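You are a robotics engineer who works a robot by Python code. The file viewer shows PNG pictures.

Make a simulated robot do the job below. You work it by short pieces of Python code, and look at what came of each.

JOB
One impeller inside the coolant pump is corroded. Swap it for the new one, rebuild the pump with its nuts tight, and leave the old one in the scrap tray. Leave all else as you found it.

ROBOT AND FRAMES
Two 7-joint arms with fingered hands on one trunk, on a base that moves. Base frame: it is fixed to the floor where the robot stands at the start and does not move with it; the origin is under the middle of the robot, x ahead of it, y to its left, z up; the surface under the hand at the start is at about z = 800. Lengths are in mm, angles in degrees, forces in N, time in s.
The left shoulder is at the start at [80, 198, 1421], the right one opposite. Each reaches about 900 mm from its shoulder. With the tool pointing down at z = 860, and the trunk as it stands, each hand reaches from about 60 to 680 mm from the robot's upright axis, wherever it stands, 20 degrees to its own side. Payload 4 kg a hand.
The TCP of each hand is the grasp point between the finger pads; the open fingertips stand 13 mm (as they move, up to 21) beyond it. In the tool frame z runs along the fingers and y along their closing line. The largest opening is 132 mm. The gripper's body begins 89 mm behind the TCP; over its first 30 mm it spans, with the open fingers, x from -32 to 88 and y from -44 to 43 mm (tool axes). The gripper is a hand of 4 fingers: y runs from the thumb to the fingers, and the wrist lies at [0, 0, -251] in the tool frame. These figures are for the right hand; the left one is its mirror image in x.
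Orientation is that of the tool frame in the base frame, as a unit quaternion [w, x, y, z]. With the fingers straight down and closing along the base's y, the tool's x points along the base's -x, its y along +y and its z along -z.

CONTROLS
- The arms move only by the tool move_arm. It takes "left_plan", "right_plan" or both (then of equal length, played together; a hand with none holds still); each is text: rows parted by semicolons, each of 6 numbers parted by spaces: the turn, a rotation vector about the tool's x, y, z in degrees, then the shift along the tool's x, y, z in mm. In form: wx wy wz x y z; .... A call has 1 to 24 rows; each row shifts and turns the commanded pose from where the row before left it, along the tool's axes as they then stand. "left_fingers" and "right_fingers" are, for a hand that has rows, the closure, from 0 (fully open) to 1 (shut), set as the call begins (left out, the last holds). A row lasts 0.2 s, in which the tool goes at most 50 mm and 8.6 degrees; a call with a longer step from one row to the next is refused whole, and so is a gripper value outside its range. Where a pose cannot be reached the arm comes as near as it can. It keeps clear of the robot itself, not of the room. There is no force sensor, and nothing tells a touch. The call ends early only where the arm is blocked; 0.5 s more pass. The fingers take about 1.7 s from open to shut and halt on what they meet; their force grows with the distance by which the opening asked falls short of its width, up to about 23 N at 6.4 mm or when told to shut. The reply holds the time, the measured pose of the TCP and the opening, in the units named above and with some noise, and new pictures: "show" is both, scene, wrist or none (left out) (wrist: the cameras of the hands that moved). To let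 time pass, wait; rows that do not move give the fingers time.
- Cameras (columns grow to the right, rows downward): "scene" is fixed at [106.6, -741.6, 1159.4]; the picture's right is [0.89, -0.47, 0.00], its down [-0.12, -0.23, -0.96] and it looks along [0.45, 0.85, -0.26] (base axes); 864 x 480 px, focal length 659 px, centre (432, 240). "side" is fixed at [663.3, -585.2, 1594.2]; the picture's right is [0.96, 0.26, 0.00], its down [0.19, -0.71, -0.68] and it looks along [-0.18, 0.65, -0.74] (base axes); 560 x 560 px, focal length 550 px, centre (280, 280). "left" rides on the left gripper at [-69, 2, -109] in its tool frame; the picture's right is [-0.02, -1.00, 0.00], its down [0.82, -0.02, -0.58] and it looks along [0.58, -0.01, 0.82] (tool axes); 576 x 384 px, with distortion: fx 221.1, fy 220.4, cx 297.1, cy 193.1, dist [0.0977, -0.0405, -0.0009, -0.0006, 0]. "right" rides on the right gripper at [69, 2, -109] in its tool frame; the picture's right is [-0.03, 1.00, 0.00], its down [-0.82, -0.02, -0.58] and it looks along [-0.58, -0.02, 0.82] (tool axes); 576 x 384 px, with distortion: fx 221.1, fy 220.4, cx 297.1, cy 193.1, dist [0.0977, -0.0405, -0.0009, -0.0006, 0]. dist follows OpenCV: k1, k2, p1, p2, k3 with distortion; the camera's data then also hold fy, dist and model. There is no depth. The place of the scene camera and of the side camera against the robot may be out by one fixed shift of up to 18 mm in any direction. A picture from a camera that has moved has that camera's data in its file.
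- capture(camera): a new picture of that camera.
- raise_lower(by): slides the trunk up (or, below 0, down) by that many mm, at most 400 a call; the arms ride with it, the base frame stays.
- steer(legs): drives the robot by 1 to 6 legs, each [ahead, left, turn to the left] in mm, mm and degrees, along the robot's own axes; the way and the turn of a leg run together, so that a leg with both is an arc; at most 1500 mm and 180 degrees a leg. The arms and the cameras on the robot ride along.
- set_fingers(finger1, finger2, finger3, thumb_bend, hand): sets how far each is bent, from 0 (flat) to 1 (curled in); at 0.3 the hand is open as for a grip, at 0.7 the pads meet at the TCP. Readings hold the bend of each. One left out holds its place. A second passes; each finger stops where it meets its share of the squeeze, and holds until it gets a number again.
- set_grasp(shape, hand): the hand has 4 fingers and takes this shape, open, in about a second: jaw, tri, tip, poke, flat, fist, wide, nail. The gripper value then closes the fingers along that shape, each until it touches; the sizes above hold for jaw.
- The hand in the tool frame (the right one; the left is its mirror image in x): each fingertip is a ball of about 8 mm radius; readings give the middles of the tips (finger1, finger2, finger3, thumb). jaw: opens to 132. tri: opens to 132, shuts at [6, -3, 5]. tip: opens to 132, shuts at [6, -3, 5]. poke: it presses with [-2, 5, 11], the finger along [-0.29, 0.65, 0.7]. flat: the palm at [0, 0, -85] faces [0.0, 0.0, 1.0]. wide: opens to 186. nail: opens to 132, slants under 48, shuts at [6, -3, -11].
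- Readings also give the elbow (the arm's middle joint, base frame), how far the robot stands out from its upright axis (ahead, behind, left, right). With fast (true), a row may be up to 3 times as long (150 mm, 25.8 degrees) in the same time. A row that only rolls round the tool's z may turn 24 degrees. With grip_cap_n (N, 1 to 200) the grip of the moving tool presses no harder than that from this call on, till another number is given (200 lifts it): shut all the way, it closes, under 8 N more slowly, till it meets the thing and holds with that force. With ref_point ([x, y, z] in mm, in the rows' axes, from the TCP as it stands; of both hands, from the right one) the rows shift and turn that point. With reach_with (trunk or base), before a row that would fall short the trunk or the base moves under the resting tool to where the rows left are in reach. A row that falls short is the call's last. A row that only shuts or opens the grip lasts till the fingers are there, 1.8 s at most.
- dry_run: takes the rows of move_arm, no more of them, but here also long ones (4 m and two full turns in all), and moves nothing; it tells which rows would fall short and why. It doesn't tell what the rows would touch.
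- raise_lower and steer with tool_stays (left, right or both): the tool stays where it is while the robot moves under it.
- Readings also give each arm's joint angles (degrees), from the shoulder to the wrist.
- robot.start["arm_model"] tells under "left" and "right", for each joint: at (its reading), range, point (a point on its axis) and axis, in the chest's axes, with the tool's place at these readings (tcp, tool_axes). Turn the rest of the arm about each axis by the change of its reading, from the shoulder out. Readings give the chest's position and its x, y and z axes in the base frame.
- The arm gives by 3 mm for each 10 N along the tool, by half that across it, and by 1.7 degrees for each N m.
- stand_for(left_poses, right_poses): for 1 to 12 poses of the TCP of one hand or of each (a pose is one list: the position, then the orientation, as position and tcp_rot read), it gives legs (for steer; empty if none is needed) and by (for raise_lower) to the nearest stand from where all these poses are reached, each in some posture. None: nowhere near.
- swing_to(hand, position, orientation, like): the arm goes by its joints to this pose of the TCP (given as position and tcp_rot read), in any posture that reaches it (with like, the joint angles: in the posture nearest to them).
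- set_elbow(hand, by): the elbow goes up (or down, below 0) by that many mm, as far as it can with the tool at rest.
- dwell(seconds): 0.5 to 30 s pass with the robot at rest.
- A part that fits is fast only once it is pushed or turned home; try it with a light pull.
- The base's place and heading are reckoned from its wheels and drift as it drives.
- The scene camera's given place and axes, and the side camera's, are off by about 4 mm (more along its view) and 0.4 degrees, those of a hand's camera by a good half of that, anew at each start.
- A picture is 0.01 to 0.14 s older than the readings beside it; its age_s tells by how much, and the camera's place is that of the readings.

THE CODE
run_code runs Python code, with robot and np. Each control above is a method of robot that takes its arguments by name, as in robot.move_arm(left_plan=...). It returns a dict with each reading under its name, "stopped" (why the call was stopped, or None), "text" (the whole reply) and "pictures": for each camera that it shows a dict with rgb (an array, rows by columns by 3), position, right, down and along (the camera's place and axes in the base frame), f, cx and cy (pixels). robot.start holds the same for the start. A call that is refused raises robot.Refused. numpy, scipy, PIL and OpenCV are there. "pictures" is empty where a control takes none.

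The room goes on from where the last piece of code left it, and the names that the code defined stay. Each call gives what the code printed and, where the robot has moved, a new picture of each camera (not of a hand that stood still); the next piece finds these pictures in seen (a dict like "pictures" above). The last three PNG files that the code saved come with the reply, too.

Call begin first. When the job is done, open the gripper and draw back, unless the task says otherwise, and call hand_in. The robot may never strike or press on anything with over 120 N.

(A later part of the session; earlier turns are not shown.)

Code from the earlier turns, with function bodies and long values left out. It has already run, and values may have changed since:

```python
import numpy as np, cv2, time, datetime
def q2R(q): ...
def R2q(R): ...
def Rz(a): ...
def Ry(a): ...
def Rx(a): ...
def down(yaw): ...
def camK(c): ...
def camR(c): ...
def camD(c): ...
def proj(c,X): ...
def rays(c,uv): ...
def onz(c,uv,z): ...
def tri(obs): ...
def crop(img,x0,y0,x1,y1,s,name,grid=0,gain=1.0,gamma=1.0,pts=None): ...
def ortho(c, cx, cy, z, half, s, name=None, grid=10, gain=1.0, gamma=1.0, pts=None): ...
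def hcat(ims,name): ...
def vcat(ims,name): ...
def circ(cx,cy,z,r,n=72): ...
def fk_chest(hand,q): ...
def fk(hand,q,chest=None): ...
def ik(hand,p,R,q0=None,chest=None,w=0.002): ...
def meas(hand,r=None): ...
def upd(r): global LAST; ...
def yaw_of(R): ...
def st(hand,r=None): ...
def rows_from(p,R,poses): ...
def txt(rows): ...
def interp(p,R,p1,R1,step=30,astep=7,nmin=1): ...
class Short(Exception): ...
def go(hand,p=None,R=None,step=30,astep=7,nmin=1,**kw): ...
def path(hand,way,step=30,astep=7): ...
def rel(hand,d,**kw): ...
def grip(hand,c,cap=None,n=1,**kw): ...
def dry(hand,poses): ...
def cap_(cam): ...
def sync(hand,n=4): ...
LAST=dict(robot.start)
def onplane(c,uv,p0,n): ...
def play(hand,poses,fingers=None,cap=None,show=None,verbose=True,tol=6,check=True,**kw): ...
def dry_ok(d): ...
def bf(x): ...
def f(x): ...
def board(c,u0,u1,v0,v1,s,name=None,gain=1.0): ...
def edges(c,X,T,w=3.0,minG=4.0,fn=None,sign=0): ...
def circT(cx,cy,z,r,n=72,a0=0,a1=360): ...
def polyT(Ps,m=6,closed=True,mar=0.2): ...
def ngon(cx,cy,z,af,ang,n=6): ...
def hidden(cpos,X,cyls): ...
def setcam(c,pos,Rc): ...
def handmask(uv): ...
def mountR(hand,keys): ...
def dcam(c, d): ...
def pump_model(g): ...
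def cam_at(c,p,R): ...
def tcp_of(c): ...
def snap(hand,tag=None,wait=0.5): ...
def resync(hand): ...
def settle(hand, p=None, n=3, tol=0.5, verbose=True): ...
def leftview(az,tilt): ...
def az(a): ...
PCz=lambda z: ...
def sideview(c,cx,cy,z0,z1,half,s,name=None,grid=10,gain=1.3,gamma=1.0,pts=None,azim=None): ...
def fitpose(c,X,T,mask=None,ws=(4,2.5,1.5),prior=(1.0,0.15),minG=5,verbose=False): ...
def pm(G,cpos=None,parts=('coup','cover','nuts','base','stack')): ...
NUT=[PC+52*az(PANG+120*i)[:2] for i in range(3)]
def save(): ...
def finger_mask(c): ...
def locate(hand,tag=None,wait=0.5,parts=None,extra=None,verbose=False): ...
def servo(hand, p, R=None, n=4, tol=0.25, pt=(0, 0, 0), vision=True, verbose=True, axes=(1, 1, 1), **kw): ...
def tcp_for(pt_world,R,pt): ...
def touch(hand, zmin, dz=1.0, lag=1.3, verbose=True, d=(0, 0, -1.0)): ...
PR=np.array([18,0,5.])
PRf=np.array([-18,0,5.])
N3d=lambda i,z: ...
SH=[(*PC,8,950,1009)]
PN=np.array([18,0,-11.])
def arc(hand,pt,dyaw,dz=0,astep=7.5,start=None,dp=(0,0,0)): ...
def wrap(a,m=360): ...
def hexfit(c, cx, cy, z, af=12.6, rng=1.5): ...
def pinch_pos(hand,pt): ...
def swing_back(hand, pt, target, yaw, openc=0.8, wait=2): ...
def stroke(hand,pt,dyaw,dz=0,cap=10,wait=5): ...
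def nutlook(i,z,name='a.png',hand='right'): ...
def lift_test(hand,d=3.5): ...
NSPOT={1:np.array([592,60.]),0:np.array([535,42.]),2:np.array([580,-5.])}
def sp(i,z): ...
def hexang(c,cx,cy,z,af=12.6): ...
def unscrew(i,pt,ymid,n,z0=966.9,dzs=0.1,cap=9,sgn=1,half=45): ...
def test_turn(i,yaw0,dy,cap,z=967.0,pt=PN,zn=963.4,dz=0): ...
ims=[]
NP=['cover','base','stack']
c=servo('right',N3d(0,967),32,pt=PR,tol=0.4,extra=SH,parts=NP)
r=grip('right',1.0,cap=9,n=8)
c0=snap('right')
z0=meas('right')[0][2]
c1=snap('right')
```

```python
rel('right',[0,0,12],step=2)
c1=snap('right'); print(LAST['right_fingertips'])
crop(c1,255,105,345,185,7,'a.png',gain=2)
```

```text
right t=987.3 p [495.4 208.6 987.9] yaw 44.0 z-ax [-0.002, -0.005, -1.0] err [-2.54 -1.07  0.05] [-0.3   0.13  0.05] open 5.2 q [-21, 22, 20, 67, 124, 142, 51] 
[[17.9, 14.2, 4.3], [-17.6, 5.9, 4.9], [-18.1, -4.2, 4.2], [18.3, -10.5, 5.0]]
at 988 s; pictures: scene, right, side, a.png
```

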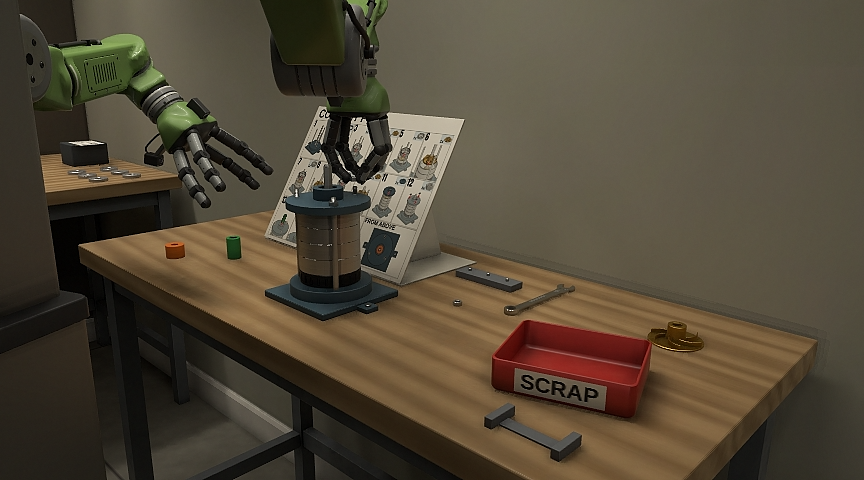

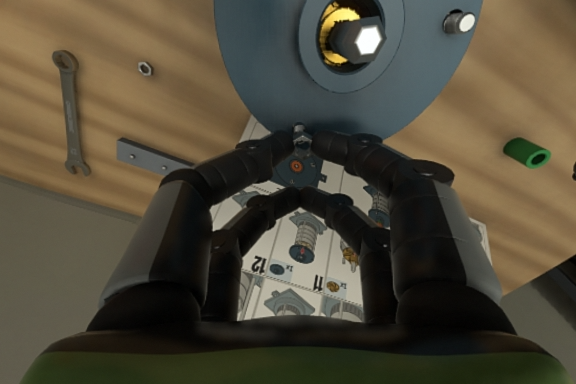

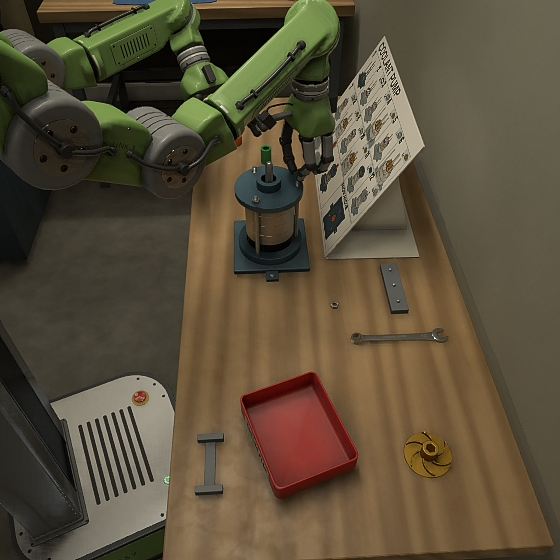

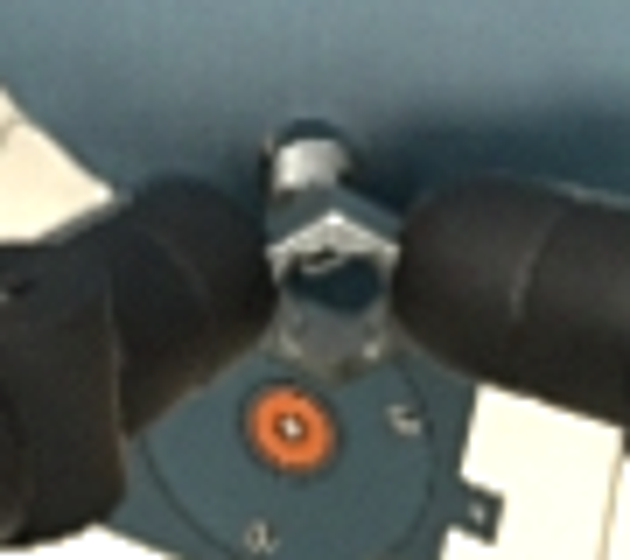

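```python
rel('right',[0,0,25],step=8)
go('right',tcp_for([540,80,1000],18,PR),18,step=15)
go('right',tcp_for(sp(0,850),18,PR),18,step=15)
go('right',tcp_for(sp(0,815),18,PR),18,step=6); settle('right',n=1)
c2=snap('right')
hit,e=touch('right',808)
rel('right',[0,0,max(0,e-0.5)],verbose=False)
grip('right',0.9,n=3,verbose=False); grip('right',0.8,n=3); c=snap('right','nut0_table'); print(pinch_pos('right',PR),hexang(c,*NSPOT[0],806.7))
rel('right',[0,0,40],step=10); c3=snap('right','nut0_table2')
hcat([crop(c2,255,105,345,185,5.5,None,gain=2),crop(c,255,105,345,185,5.5,None,gain=2),ortho(c3,*NSPOT[0],806.7,20,11,gain=1.5,grid=5)],'a.png')
```

```text
right t=989.1 p [ 496.4  208.  1013. ] yaw 43.9 z-ax [-0.0, -0.004, -1.0] err [-1.54 -1.67  0.15] [-0.26  0.02 -0.06] open 5.2 q [-21, 21, 25, 66, 119, 149, 45] 
right t=992.1 p [ 556.8   86.6 1002.9] yaw 18.5 z-ax [-0.002, -0.002, -1.0] err [-0.32  1.04 -2.1 ] [-0.13  0.1   0.53] open 5.2 q [-6, 4, 37, 74, 116, 153, 53] 
right t=994.8 p [550.3  48.5 853.6] yaw 18.5 z-ax [-0.002, -0.002, -1.0] err [-1.82  0.94 -1.4 ] [-0.13  0.1   0.53] open 5.2 q [-3, 5, 14, 77, 140, 118, 74] 
right t=996.2 p [549.4  46.7 820.3] yaw 18.5 z-ax [-0.003, -0.005, -1.0] err [-2.72 -0.86  0.3 ] [-0.26  0.19  0.53] open 5.2 q [-3, 7, 10, 72, 145, 109, 79] 
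right t=997.3 p [553.4  47.3 818.2] yaw 18.5 z-ax [-0.003, -0.005, -1.0] err [ 1.28 -0.26 -1.8 ] [-0.26  0.19  0.53] open 5.2 q [-3, 8, 10, 72, 145, 109, 79] 
touch [(819.0, 817.8), (818.0, 816.9), (817.0, 815.7), (816.0, 814.7), (815.0, 814.5), (814.0, 814.4), (813.0, 814.1)]
right t=1005.0 p [554.8  47.5 814.4] yaw 18.5 z-ax [0.0, 0.0, -1.0] err [ 2.68 -0.06 -0.7 ] [0.   0.   0.53] open 25.2 q [-3, 8, 9, 71, 146, 107, 80] 
[537.73  41.78 809.3 ] (np.float64(18.1), array([ 0.2, -0.1]), np.float64(7.2))
right t=1006.8 p [553.2  46.9 854.6] yaw 18.5 z-ax [-0.002, -0.002, -1.0] err [ 1.08 -0.66 -0.5 ] [-0.13  0.1   0.53] open 25.3 q [-3, 5, 14, 76, 140, 118, 74]
at 1007 s; pictures: scene, right, side, a.png
```

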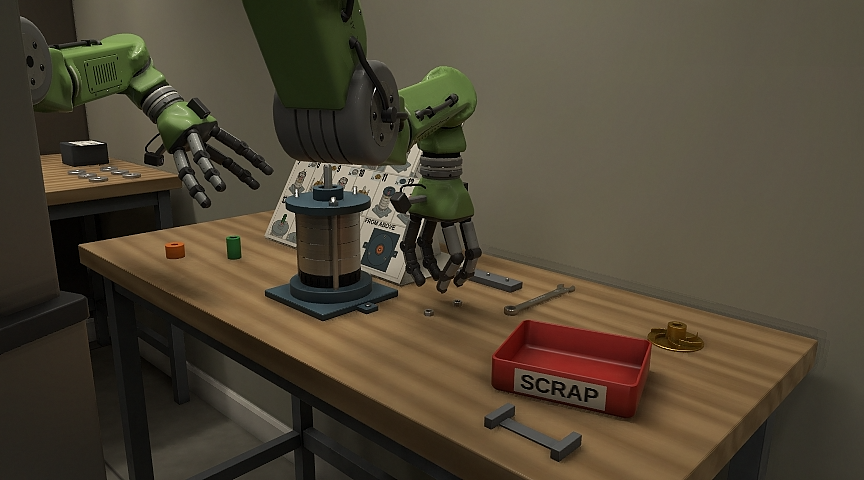

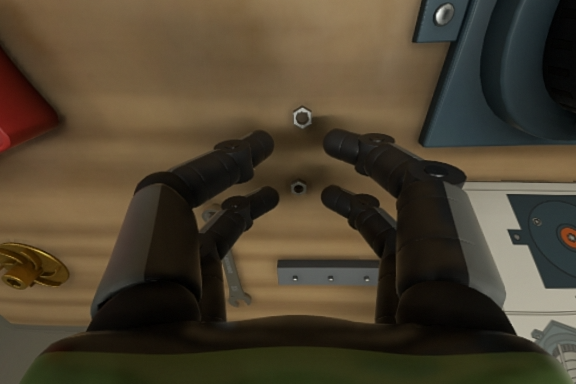

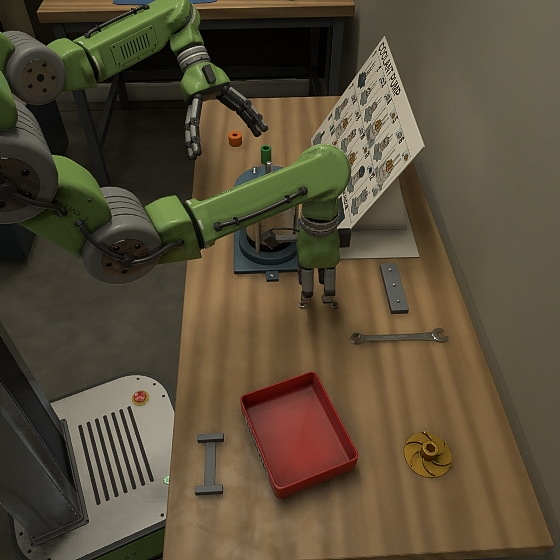

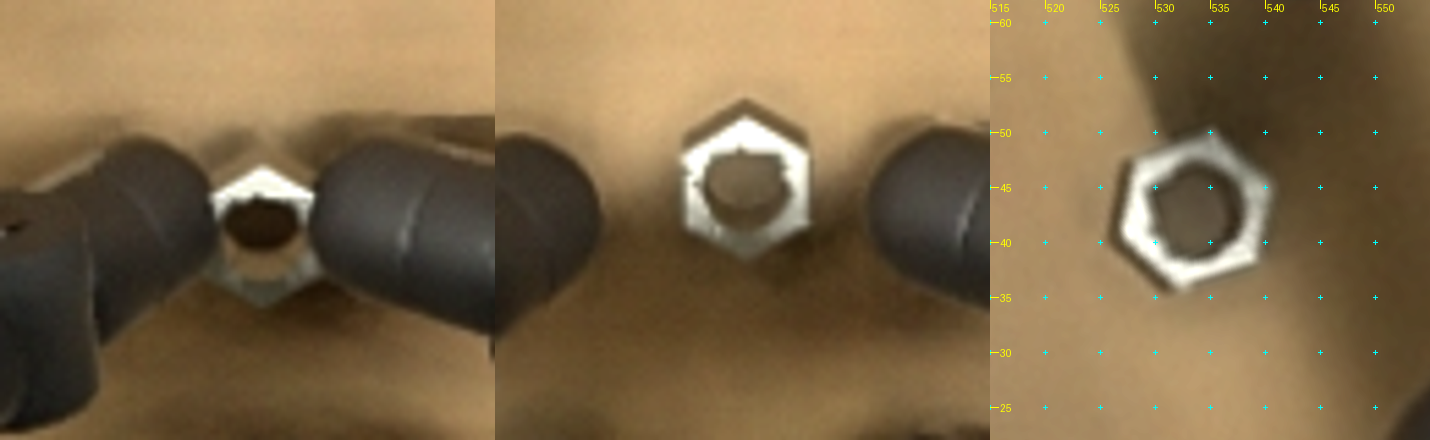

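```python
NSPOT[0]=np.array([534,42.5]); NSPOT[1]=np.array([591.8,58.8])
PNf=np.array([-18,0,-11.])
go('right',tcp_for([520,70,1000],60,PR),60)
upd(robot.set_grasp(shape='nail',hand='right')); grip('right',0.8,n=3)
go('right',tcp_for(N3d(2,1000),78,PNf),78)
go('right',tcp_for(N3d(2,975),78,PNf),78,step=10)
c=servo('right',N3d(2,968),78,pt=PNf,tol=0.6,extra=SH,parts=NP)
ims=[]
test_turn(2,78,40,12,pt=PNf)
hcat([crop(c,200,100,400,260,3.3,None,gain=2)]+ims,'a.png')
```

```text
right t=1009.1 p [ 532.3   84.5 1003.4] yaw 60.3 z-ax [0.001, -0.002, -1.0] err [ 3.3  -1.09 -1.6 ] [-0.1  -0.06  0.26] open 25.3 q [-9, -2, 44, 73, 114, 154, 12] 
right t=1012.6 p [ 532.5   84.4 1003.1] yaw 60.2 z-ax [0.0, 0.0, -1.0] err [ 3.5  -1.19 -1.9 ] [0.   0.   0.16] open 25.6 q [-9, -2, 44, 73, 114, 154, 12] 
right t=1013.9 p [420.5 112.9 987.3] yaw 78.1 z-ax [0.0, 0.0, -1.0] err [-0.14  0.25 -1.7 ] [0.   0.   0.07] open 25.7 q [-24, -12, 46, 81, 115, 154, 10] 
right t=1014.8 p [422.  114.1 963.9] yaw 78.0 z-ax [-0.004, 0.002, -1.0] err [ 1.36  1.45 -0.1 ] [ 0.11  0.23 -0.02] open 25.7 q [-24, -9, 39, 83, 120, 147, 16] 
  servo 0 [-1.25 -0.63 -6.6 ] [ 0.06 -0.22  0.07]
  servo 1 [-0.21  0.6   0.56] [-0.01 -0.15  0.1 ]
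  servo 2 [-0.11  0.37  0.23] [-0.06 -0.16  0.09]
turn 40 cap 12 [-0.9 -0.4  0.7] [-17.9  12.1 -11.8 -18.  -12.8 -10.2] (np.float64(58.1), array([-0. ,  0.6]), np.float64(2.4))
at 1031 s; pictures: scene, right, side, a.png
```

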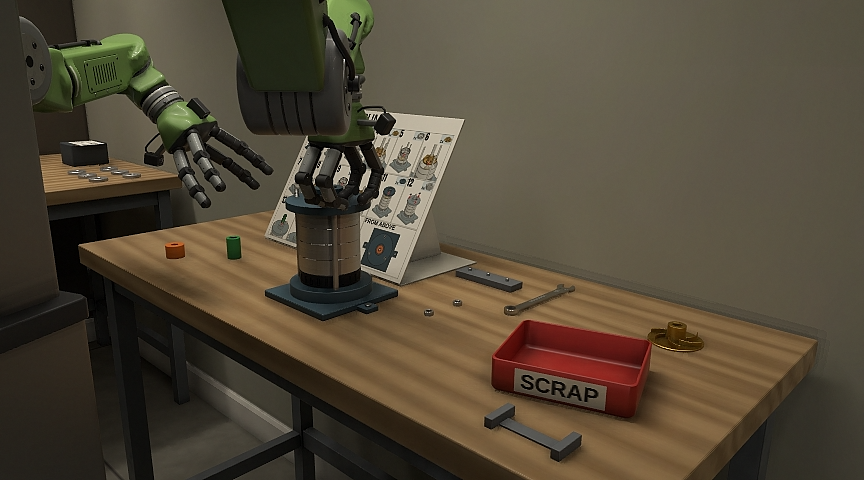

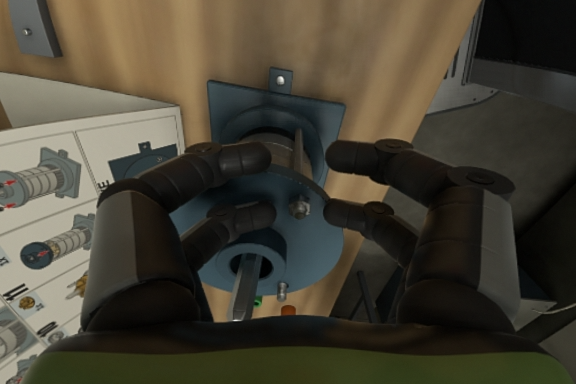

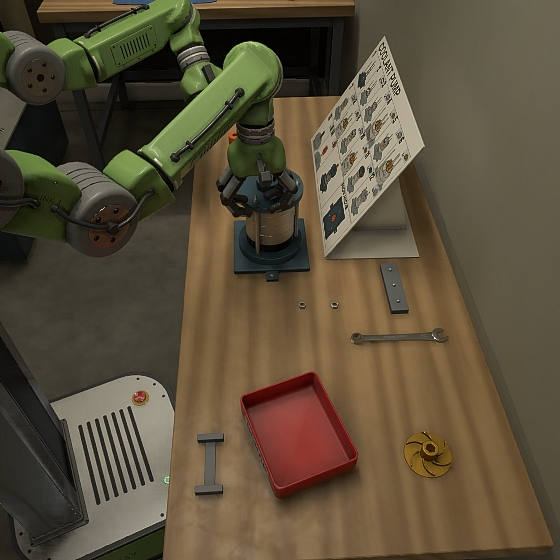

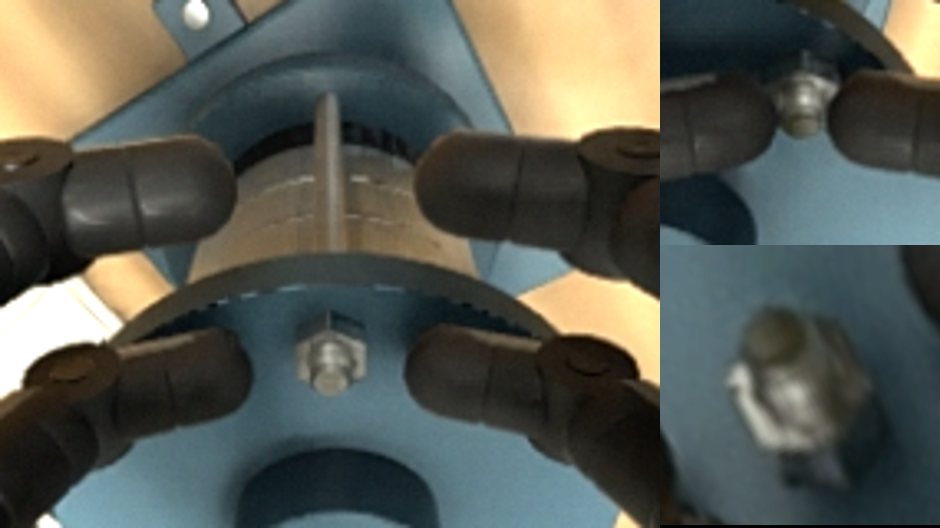

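```python
unscrew(2,PNf,78,13,z0=966.9,dzs=0.06)
swing_back('right',PNf,N3d(2,969),78,openc=0.78); c=locate('right',extra=SH,parts=NP); print(hexang(c,*NUT[2],967))
sideview(c,*NUT[2],945,985,20,16,'a.png',gain=2,grid=5)
```

```text
0 [ 0.8 -2.1 -0.6] w 23.0 [-1.9  2.2  1.6]
1 [-0.8 -0.1  1.5] w 24.3 [-1.2  1.4  1. ]
2 [-1.2  0.7  1.1] w 25.5 [-1.1 -0.4  0.4]
3 [-1.   0.  -0.1] w 25.2 [-1.4  1.5  1.8]
4 [ 1.7  0.4 -0.4] w 23.7 [-0.1 -0.   1.9]
5 [-0.7  1.6 -0.9] w 25.5 [ 0.3 -0.4 -0.1]
6 [0.2 1.2 0.4] w 23.6 [-0.1  0.   0.8]
7 [-0.4 -0.3  0.6] w 22.9 [-1.1  1.5 -0.3]
8 [-0.4  0.7  1.7] w 23.0 [ 0.2 -0.5  0.3]
9 [ 0.  -1.2  0.8] w 25.1 [ 0.9 -0.7 -1. ]
10 [0.3 1.  0.8] w 25.6 [-0.1  1.4 -1.1]
11 [ 0.6 -0.2 -1.4] w 24.0 [-0.3  0.3  0.9]
12 [0.9 0.  1.3] w 24.5 [-0.9  2.6 -0.6]
(np.float64(5.8), array([ 0.2, -1. ]), np.float64(3.7))
at 1166 s; pictures: scene, right, side, a.png
```

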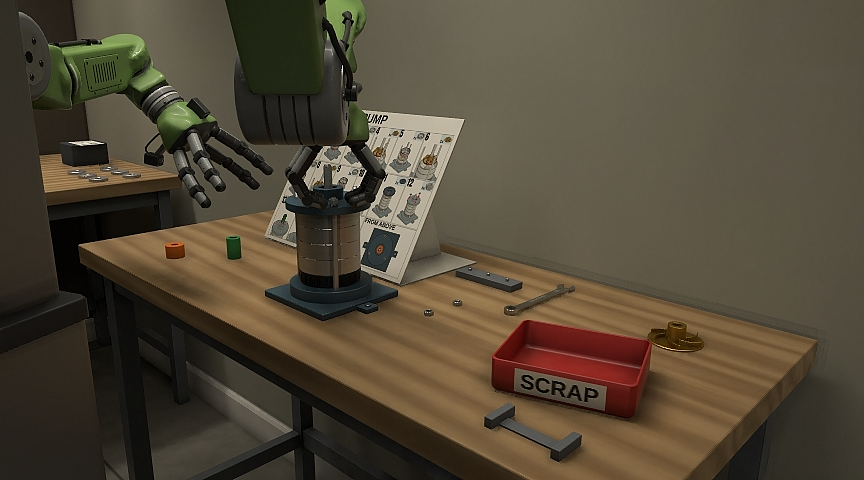

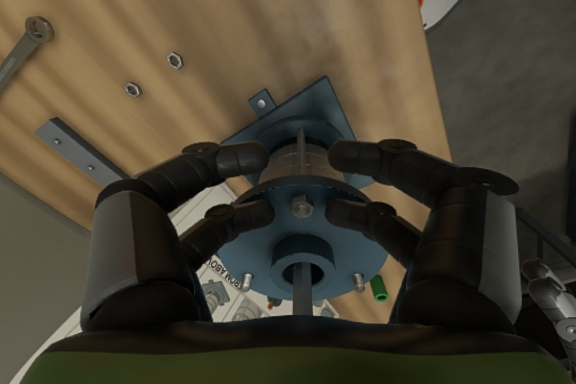

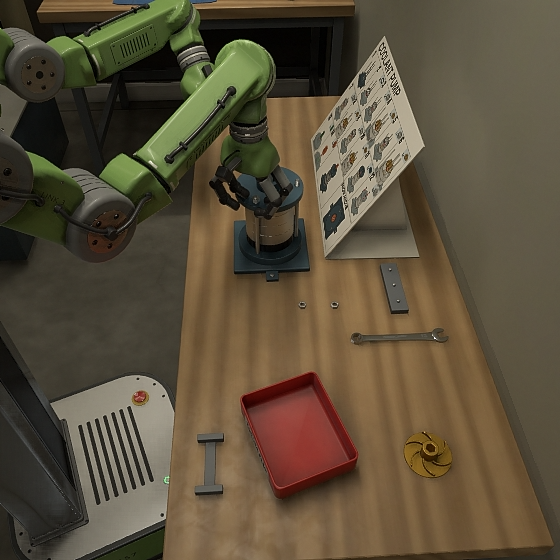

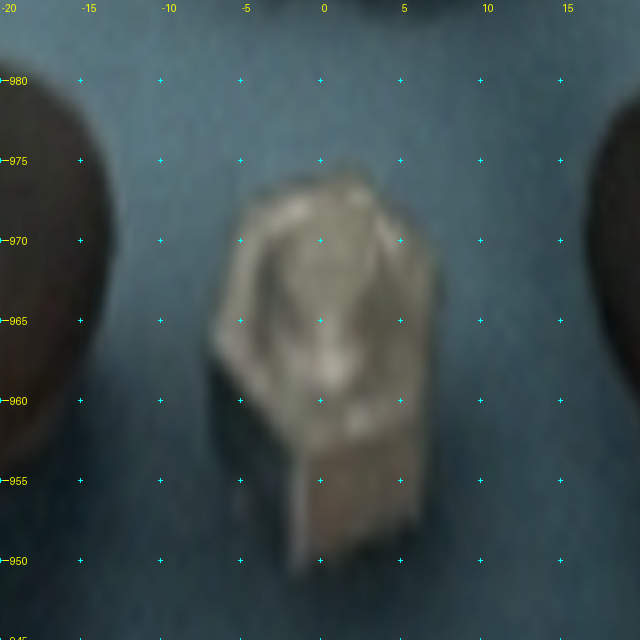

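```python
unscrew(2,PNf,93,11,z0=967.0,dzs=0.03,half=30)
swing_back('right',PNf,N3d(2,969),78,openc=0.78); c=locate('right',extra=SH,parts=NP); print(hexang(c,*NUT[2],968))
sideview(c,*NUT[2],945,985,20,16,'a.png',gain=2,grid=5)
```

```text
0 [-0.6  0.7 -0.6] w 23.7 [0.7 0.2 0.1]
1 [ 0.5  1.6 -0.8] w 24.8 [ 0.4 -0.8  0.3]
2 [ 1.2 -0.8 -0.3] w 24.5 [-0.1 -0.9 -1.3]
3 [2.5 1.8 0.5] w 25.1 [-1.7 -1.3 -0.1]
4 [-0.6 -2.3 -0.1] w 24.7 [ 1.1  1.3 -0.7]
5 [-1.2 -0.5  1.3] w 23.5 [ 1.3  0.7 -0.9]
6 [-0.1  1.1  1.3] w 23.5 [ 0.2 -0.2 -1.4]
7 [-1.4 -1.4  1.4] w 23.5 [ 0.2  1.5 -0.9]
8 [ 0.3  1.8 -0.6] w 24.2 [ 0.2 -1.9 -1. ]
9 [ 0.7 -1.  -0.6] w 24.1 [0.2 1.3 1.6]
10 [-0.2 -0.4 -0.3] w 23.6 [-1.4  1.6  1.8]
(np.float64(1.5), array([ 0.3, -0. ]), np.float64(4.4))
at 1263 s; pictures: scene, side, a.png
```

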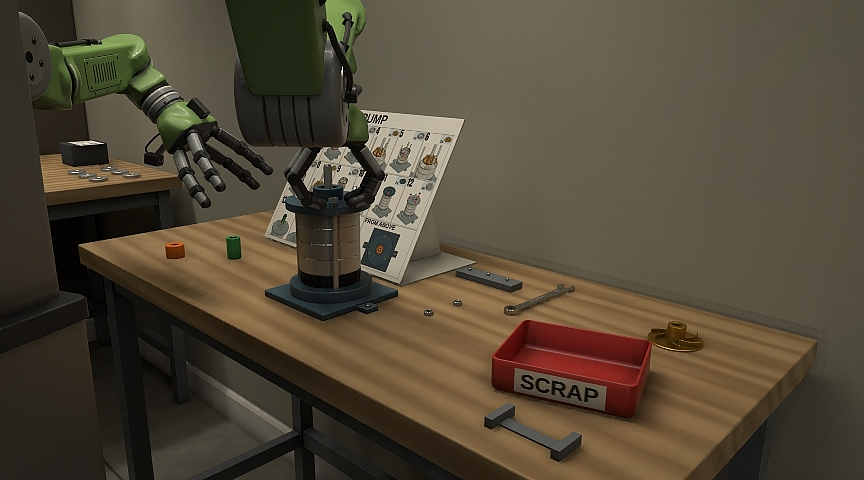

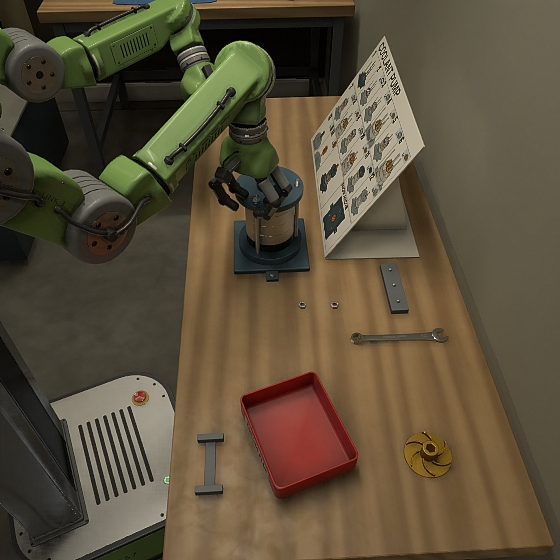

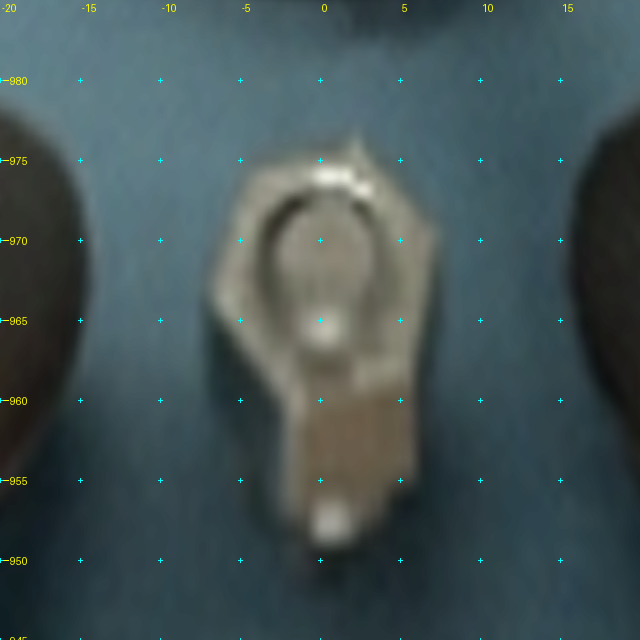

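```python
rel('right',[0,0,45],step=15); upd(robot.set_grasp(shape='jaw',hand='right')); grip('right',0.8,n=3)
go('right',tcp_for(N3d(2,985),62,PRf),62,step=10)
go('right',tcp_for(N3d(2,970),62,PRf),62,step=5)
def turn_lift(i,pt,y0,dy=48,z=966.9):
    swing_back('right',pt,N3d(i,z+1),y0)
    c=servo('right',N3d(i,z),y0,pt=pt,tol=0.5,extra=SH,parts=NP,verbose=False)
    tp=stroke('right',pt,dy,0.2,cap=9,wait=7)
    c0=snap('right'); z0=meas('right')[0][2]
    play('right',arc('right',pt,60-dy,3.5,astep=3))
    c1=snap('right'); print(meas('right')[0][2]-z0, LAST['right_fingertips'])
    v0=105 if pt[0]>0 else 160
    hcat([crop(c,255,v0,345,v0+80,5.5,None,gain=2) for c in (c,c0,c1)],'a.png')
turn_lift(2,PRf,62)
```

```text
right t=1264.6 p [ 421.3  111.6 1001. ] yaw 78.6 z-ax [-0.005, -0.004, -1.0] err [ 0.66 -1.05 -2.  ] [-0.22  0.27  0.64] open 27.5 q [-24, -12, 48, 80, 113, 157, 7] 
right t=1268.9 p [ 421.4  112.4 1001.9] yaw 78.6 z-ax [-0.003, -0.005, -1.0] err [ 0.76 -0.25 -1.1 ] [-0.31  0.19  0.64] open 25.9 q [-24, -12, 47, 80, 113, 157, 7] 
right t=1269.8 p [417.2 111.6 988.9] yaw 62.5 z-ax [-0.001, -0.005, -1.0] err [ 1.27 -2.77 -1.1 ] [-0.31  0.08  0.52] open 25.9 q [-24, -12, 46, 80, 117, 152, 28] 
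right t=1270.9 p [416.1 113.  973.2] yaw 62.7 z-ax [-0.002, -0.004, -1.0] err [ 0.17 -1.37 -1.8 ] [-0.22  0.14  0.67] open 25.9 q [-24, -10, 42, 81, 120, 148, 31] 
right t=1281.1 p [434.9 115.7 973.6] yaw 121.6 z-ax [0.0, -0.0, -1.0] err [ 1.15  1.1  -2.99] [ 0.    0.   -0.41] open 2.8 q [-22, -13, 50, 72, 125, 141, -25] 
3.5 [[18.0, 5.9, 4.1], [-17.3, 10.8, 5.0], [-17.8, -12.7, 4.5], [19.2, -5.0, 3.7]]
at 1282 s; pictures: scene, right, side, a.png
```

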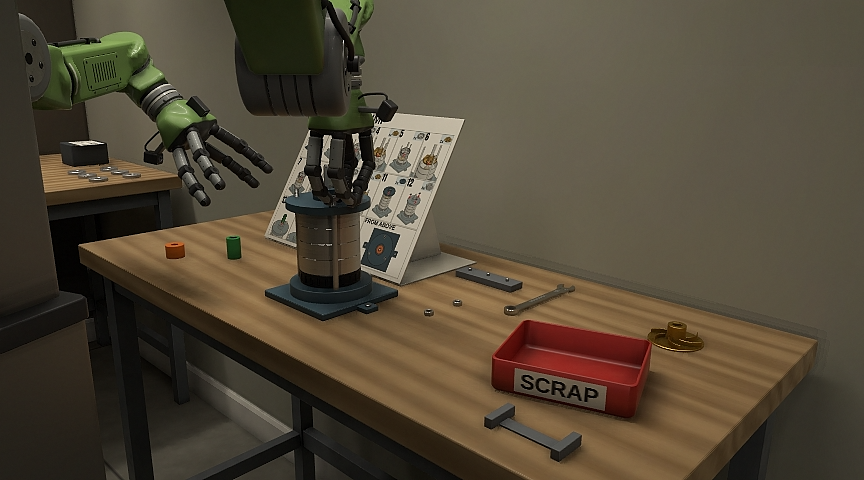

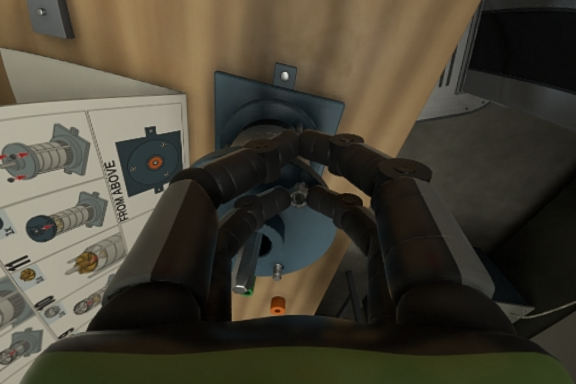

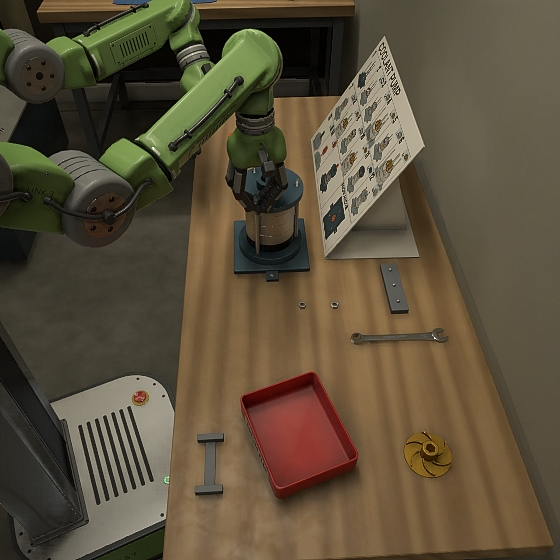

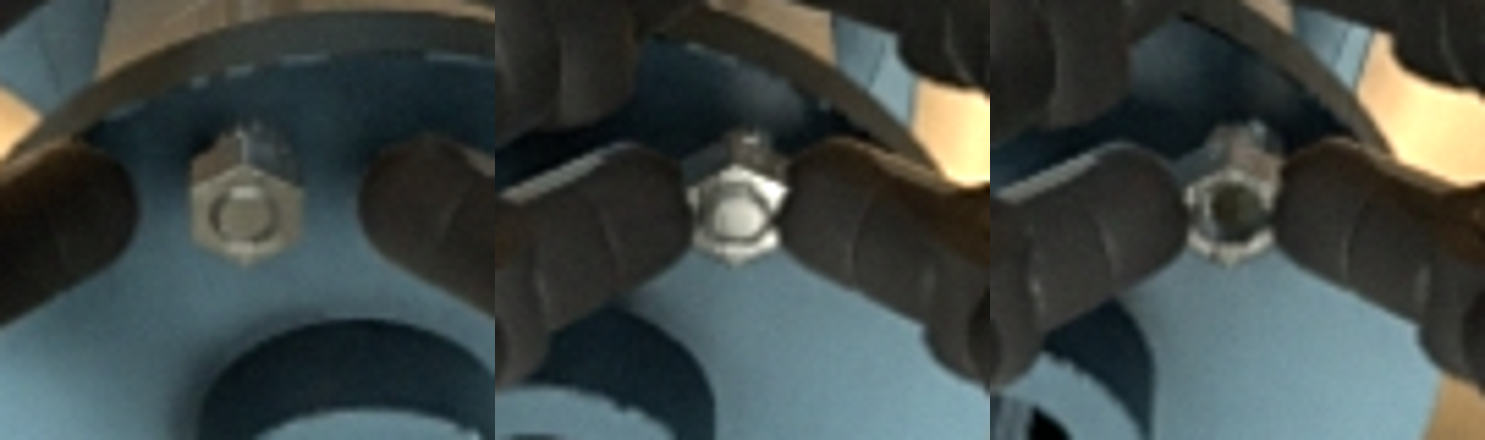

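```python
rel('right',[0,0,14],step=2)
c1=snap('right'); print(LAST['right_fingertips'])
crop(c1,255,160,345,240,7,'a.png',gain=2)
```

```text
right t=1283.3 p [434.2 115.9 987.8] yaw 121.6 z-ax [0.002, 0.003, -1.0] err [ 0.45  1.3  -2.79] [ 0.2  -0.11 -0.41] open 2.8 q [-22, -14, 53, 72, 123, 144, -27] 
[[18.0, 5.9, 4.1], [-17.3, 10.8, 5.0], [-17.8, -12.7, 4.5], [19.2, -5.0, 3.7]]
at 1284 s; pictures: scene, right, side, a.png
```

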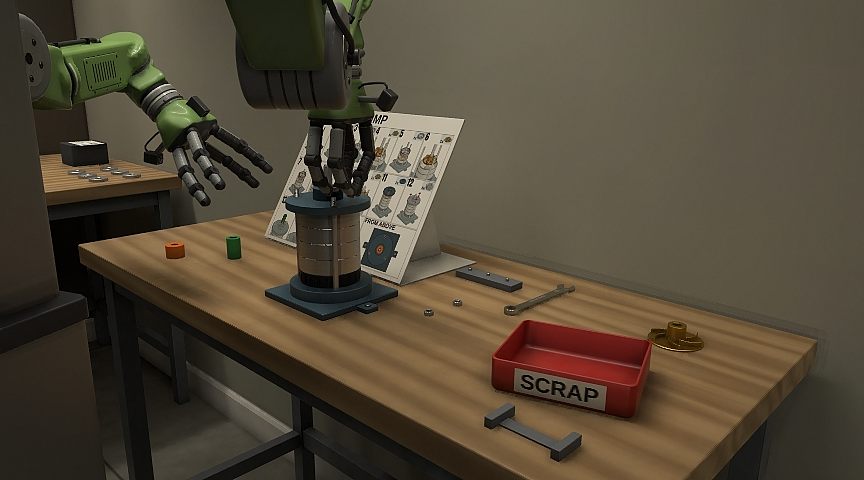

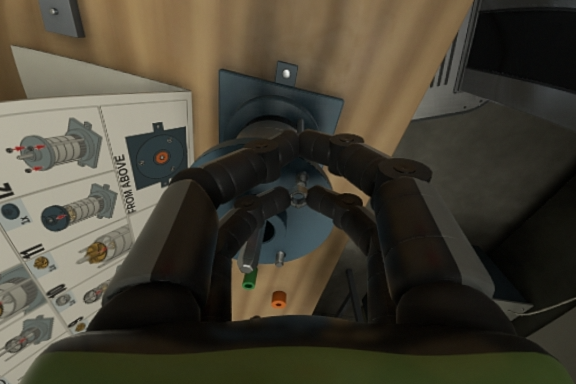

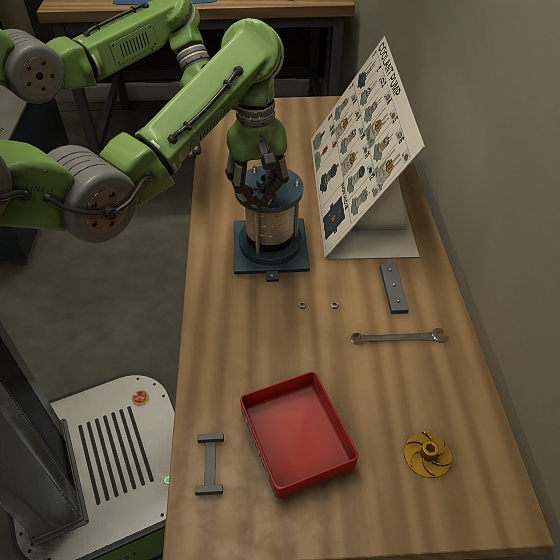

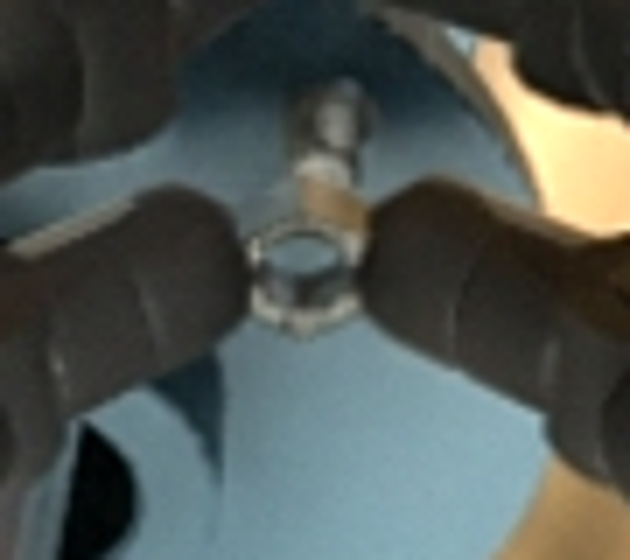

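```python
rel('right',[0,0,35],step=8)
go('right',tcp_for([520,50,1000],60,PRf),60,step=15)
go('right',tcp_for(sp(2,860),18,PRf),18,step=15)
go('right',tcp_for(sp(2,815),18,PRf),18,step=6); settle('right',n=1)
hit,e=touch('right',808)
rel('right',[0,0,max(0,e-0.5)],verbose=False)
grip('right',0.9,n=3,verbose=False); grip('right',0.8,n=3); c=snap('right','nut2_table'); print(pinch_pos('right',PRf),hexang(c,*NSPOT[2],806.7))
rel('right',[0,0,60],step=10); c3=snap('right','nut2_table2')
ortho(c3,560,25,806.7,55,8,'a.png',gain=1.5,grid=10)
go('right',[600,-60,1000],20)
resync('left'); grip('left',0.5)
go('left',[320,290,1040],leftview(-25,15))
go('left',PCz(1040),168)
PARTS=NP
c=servo('left',PCz(1030),168,tol=0.5,extra=SH)
```

```text
right t=1285.7 p [ 433.3  115.8 1022.4] yaw 121.6 z-ax [0.002, 0.003, -1.0] err [-0.45  1.2  -3.19] [ 0.2  -0.11 -0.41] open 2.8 q [-22, -16, 63, 68, 115, 154, -35] 
right t=1288.1 p [ 511.7   35.9 1003.4] yaw 59.6 z-ax [-0.004, 0.002, -1.0] err [ 0.7   1.49 -1.6 ] [ 0.14  0.21 -0.35] open 2.8 q [-6, -19, 58, 75, 118, 151, 13] 
right t=1290.9 p [563.3  -8.  861.4] yaw 17.9 z-ax [-0.003, 0.004, -1.0] err [ 0.42  2.56 -3.6 ] [ 0.21  0.15 -0.05] open 2.8 q [5, -5, 25, 78, 139, 120, 66] 
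right t=1292.9 p [562.8  -7.5 817. ] yaw 17.9 z-ax [0.002, 0.002, -1.0] err [-0.08  3.06 -3.  ] [ 0.13 -0.1  -0.05] open 2.8 q [4, -2, 19, 73, 145, 110, 72] 
right t=1293.8 p [560.5  -9.8 820.4] yaw 17.9 z-ax [0.002, 0.002, -1.0] err [-2.38  0.76  0.4 ] [ 0.13 -0.1  -0.05] open 2.8 q [5, -2, 19, 74, 144, 110, 71] 
touch [(819.0, 818.7), (818.0, 818.0), (817.0, 817.6), (816.0, 817.3), (815.0, 815.9), (814.0, 814.3), (813.0, 813.8), (812.0, 814.3), (811.0, 814.3)]
right t=1302.4 p [562.6 -11.4 814.8] yaw 17.9 z-ax [-0.0, 0.002, -1.0] err [-0.28 -0.84  1.3 ] [ 0.11  0.02 -0.05] open 25.9 q [5, -2, 18, 73, 145, 109, 72] 
[579.73  -5.94 809.84] (np.float64(17.5), array([-0.2, -1.4]), np.float64(4.3))
right t=1304.5 p [562.   -9.1 873.3] yaw 17.9 z-ax [0.002, 0.002, -1.0] err [-0.88  1.46 -0.2 ] [ 0.13 -0.1  -0.05] open 26.7 q [5, -6, 26, 79, 137, 123, 64] 
right t=1306.5 p [599.8 -61.7 999.9] yaw 19.8 z-ax [0.0, 0.0, -1.0] err [-0.2 -1.7 -0.1] [ 0.    0.   -0.19] open 26.8 q [14, -13, 53, 75, 114, 154, 30] 
left t=1308.5 p [321.5 283.2 975. ] yaw 138.1 z-ax [0.527, -0.469, -0.708] err [0.1 0.1 0. ] [ 0.18 -0.02  0.21] open 65.4 q [20, -18, 52, 64, 93, -131, -135] 
left t=1310.5 p [ 320.6  289.8 1040.1] yaw 155.1 z-ax [0.239, -0.102, -0.966] err [ 0.6 -0.2  0.1] [ 0.42 -0.28  0.13] open 65.8 q [3, -27, 72, 72, 69, -141, -97] 
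left t=1312.7 p [ 435.   181.2 1039.2] yaw 167.9 z-ax [0.005, 0.006, -1.0] err [-0.26  0.09 -0.8 ] [ 0.32 -0.26 -0.06] open 65.8 q [-26, -6, 72, 44, 55, -141, -61] 
  servo 0 [-0.43 -0.3  -9.45] [-0.17  0.44  0.01]
  servo 1 [-0.76 -0.16  0.31] [ 0.13 -0.37  0.04]
  servo 2 [-0.09  0.05  0.09] [ 0.08 -0.46  0.  ]
at 1316 s; pictures: scene, right, left, side, a.png
```

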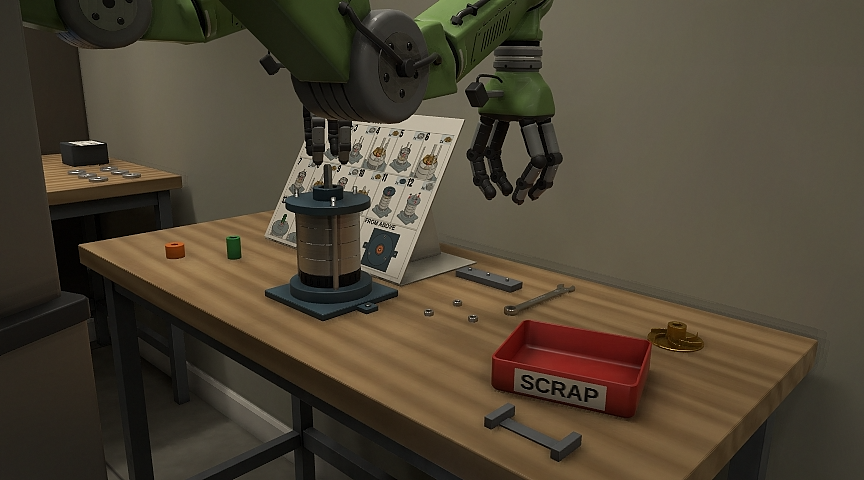

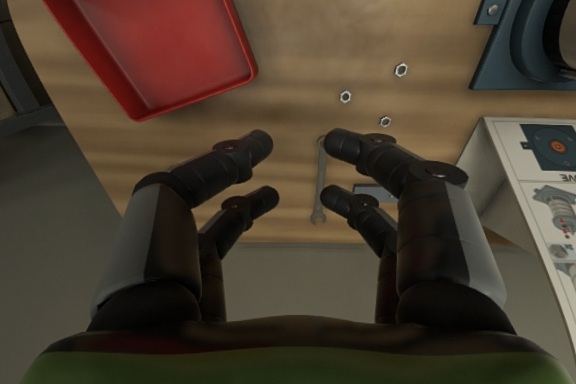

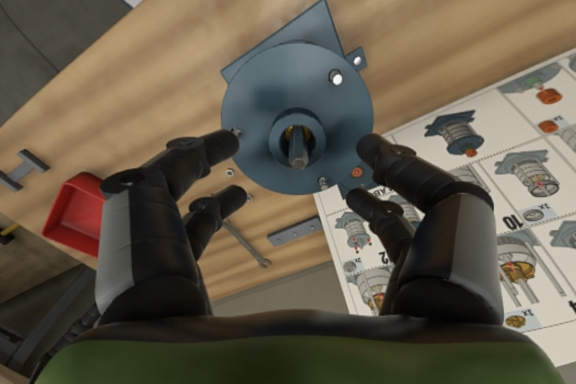

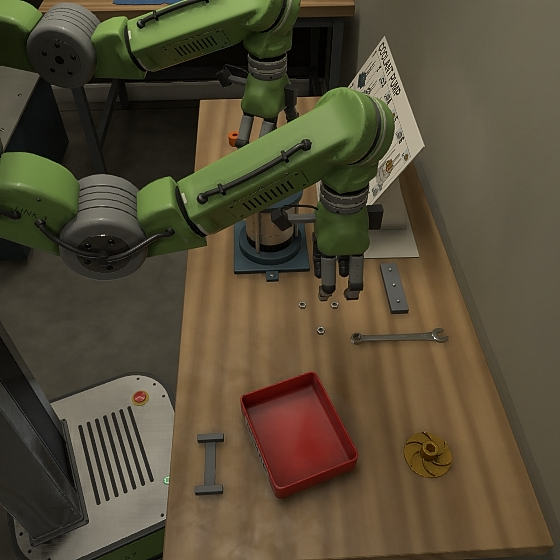

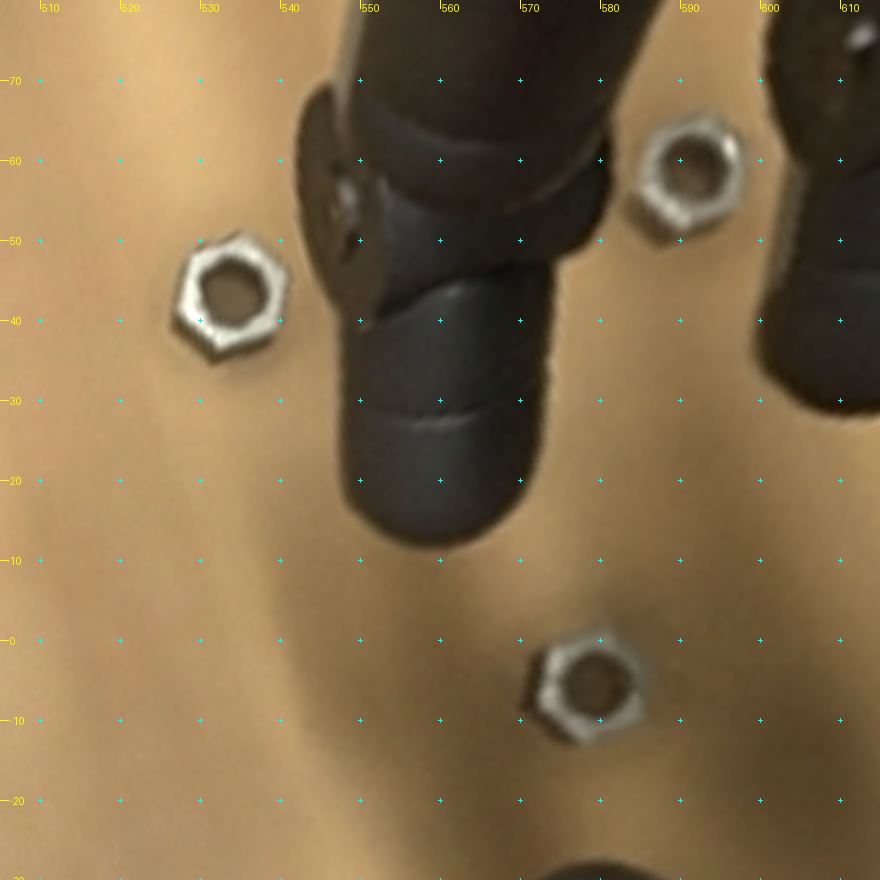

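```python
NSPOT[2]=np.array([579.5,-5.8])
go('left',PCz(990),step=12); go('left',PCz(973),step=6)
c=servo('left',PCz(972.5),168,tol=0.4,extra=SH)
r=grip('left',1.0,cap=200,n=8); print(r['left_fingertips'])
c0=locate('left','cover_grip',extra=SH); print(c0['true'][0],yaw_of(c0['true'][1]))
rel('left',[0,0,6],step=1.5)
c1=snap('left'); print(LAST['left_fingertips'])
hcat([crop(c,170,20,430,280,2.7,None,gain=1.5) for c in (c0,c1)],'a.png')
```

```text
left t=1317.6 p [434.  180.1 990.4] yaw 168.0 z-ax [-0.006, 0.001, -1.0] err [-1.26 -1.01  0.4 ] [ 0.04  0.34 -0.05] open 65.8 q [-26, -5, 64, 46, 49, -133, -67] 
left t=1318.7 p [434.5 180.8 974.2] yaw 167.9 z-ax [-0.008, 0.001, -1.0] err [-0.76 -0.31  1.2 ] [ 0.05  0.46 -0.06] open 65.8 q [-26, -5, 61, 47, 47, -130, -69] 
  servo 0 [ 0.08  0.76 -0.49] [ 0.08 -0.5   0.06]
  servo 1 [ 0.76 -0.09 -0.08] [ 0.24 -0.03  0.04]
  servo 2 [-0.81  0.53 -0.54] [ 0.25 -0.1   0.03]
  servo 3 [-0.64 -0.69  0.43] [ 0.31 -0.18  0.04]
  servo 4 [ 1.21  0.09 -0.3 ] [ 0.26 -0.01  0.04]
left t=1326.6 p [433.3 181.2 971.9] yaw 167.8 z-ax [-0.0, -0.002, -1.0] err [-0.75  0.18 -0.9 ] [-0.11  0.01 -0.17] open 25.8 q [-26, -5, 61, 47, 47, -129, -69] 
[[-17.9, 18.8, 4.6], [17.9, 20.5, 4.9], [17.9, -20.8, 5.8], [-18.5, -18.8, 3.6]]
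[434.64 181.09 971.45] 167.85802610438074
left t=1328.7 p [435.7 181.6 985.8] yaw 166.8 z-ax [0.008, 0.003, -1.0] err [1.65 0.58 7.  ] [ 0.18 -0.48 -1.21] open 16.0 q [-26, -5, 62, 48, 48, -131, -70] STOP: stopped in row 4 (left hand): the arm was blocked; the commanded pose is now the measured one
time: 1328.7
left_position: [435.7, 181.6, 985.8]
left_tcp_rot: [-0.002, 0.993, -0.115, 0.004]
left_opening: 16.0
left_shape: jaw
left_bend: [0.74, 0.73, 0.72, 0.66]
left_fingertips: [[-17.9, 2.8, -1.2], [17.0, 3.4, -0.9], [18.3, -7.2, -0.2], [-18.9, -7.2, -0.1]]
left_joint angles: [-25.8, -5.4, 62.5, 47.5, 47.6, -131.0, -69.6]
left_elbow: [138.8, 107.9, 1194.4]
right_position: [600.6, -61.7, 999.6]
right_tcp_rot: [-0.001, -0.172, 0.985, -0.001]
right_opening: 26.8
right_shape: jaw
right_bend: [0.62, 0.62, 0.62, 0.62]
right_fingertips: [[17.9, 22.4, 5.1], [-18.1, 21.1, 5.1], [-18.3, -20.3, 5.0], [18.8, -21.9, 5.0]]
right_joint angles: [13.8, -12.9, 53.1, 75.0, 114.3, 154.5, 30.5]
right_elbow: [335.8, -186.7, 1153.6]
left joints allow a turn about the tool's z of: [110.0, -250.0]
trunk travel left (down, up): [-833.0, 7.0]
robot x, y, heading: [60.6, -133.6, 39.5]
stands out: [549.0, 275.0, 287.0, 358.0]
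chest position: [61.6, -129.2, 1424.0]
chest axes: [[0.7698, 0.6383, -0.002], [-0.6383, 0.7698, 0.0006], [0.0019, 0.0008, 1.0]]
stopped in row 4 (left hand): the arm was blocked; the commanded pose is now the measured one
Traceback (most recent call last):
  File "code68", line 7, in <module>
    rel('left',[0,0,6],step=1.5)
    ~~~^^^^^^^^^^^^^^^^^^^^^^^^^
Short: stopped in row 4 (left hand): the arm was blocked; the commanded pose is now the measured one
at 1329 s; pictures: scene, left, side
```

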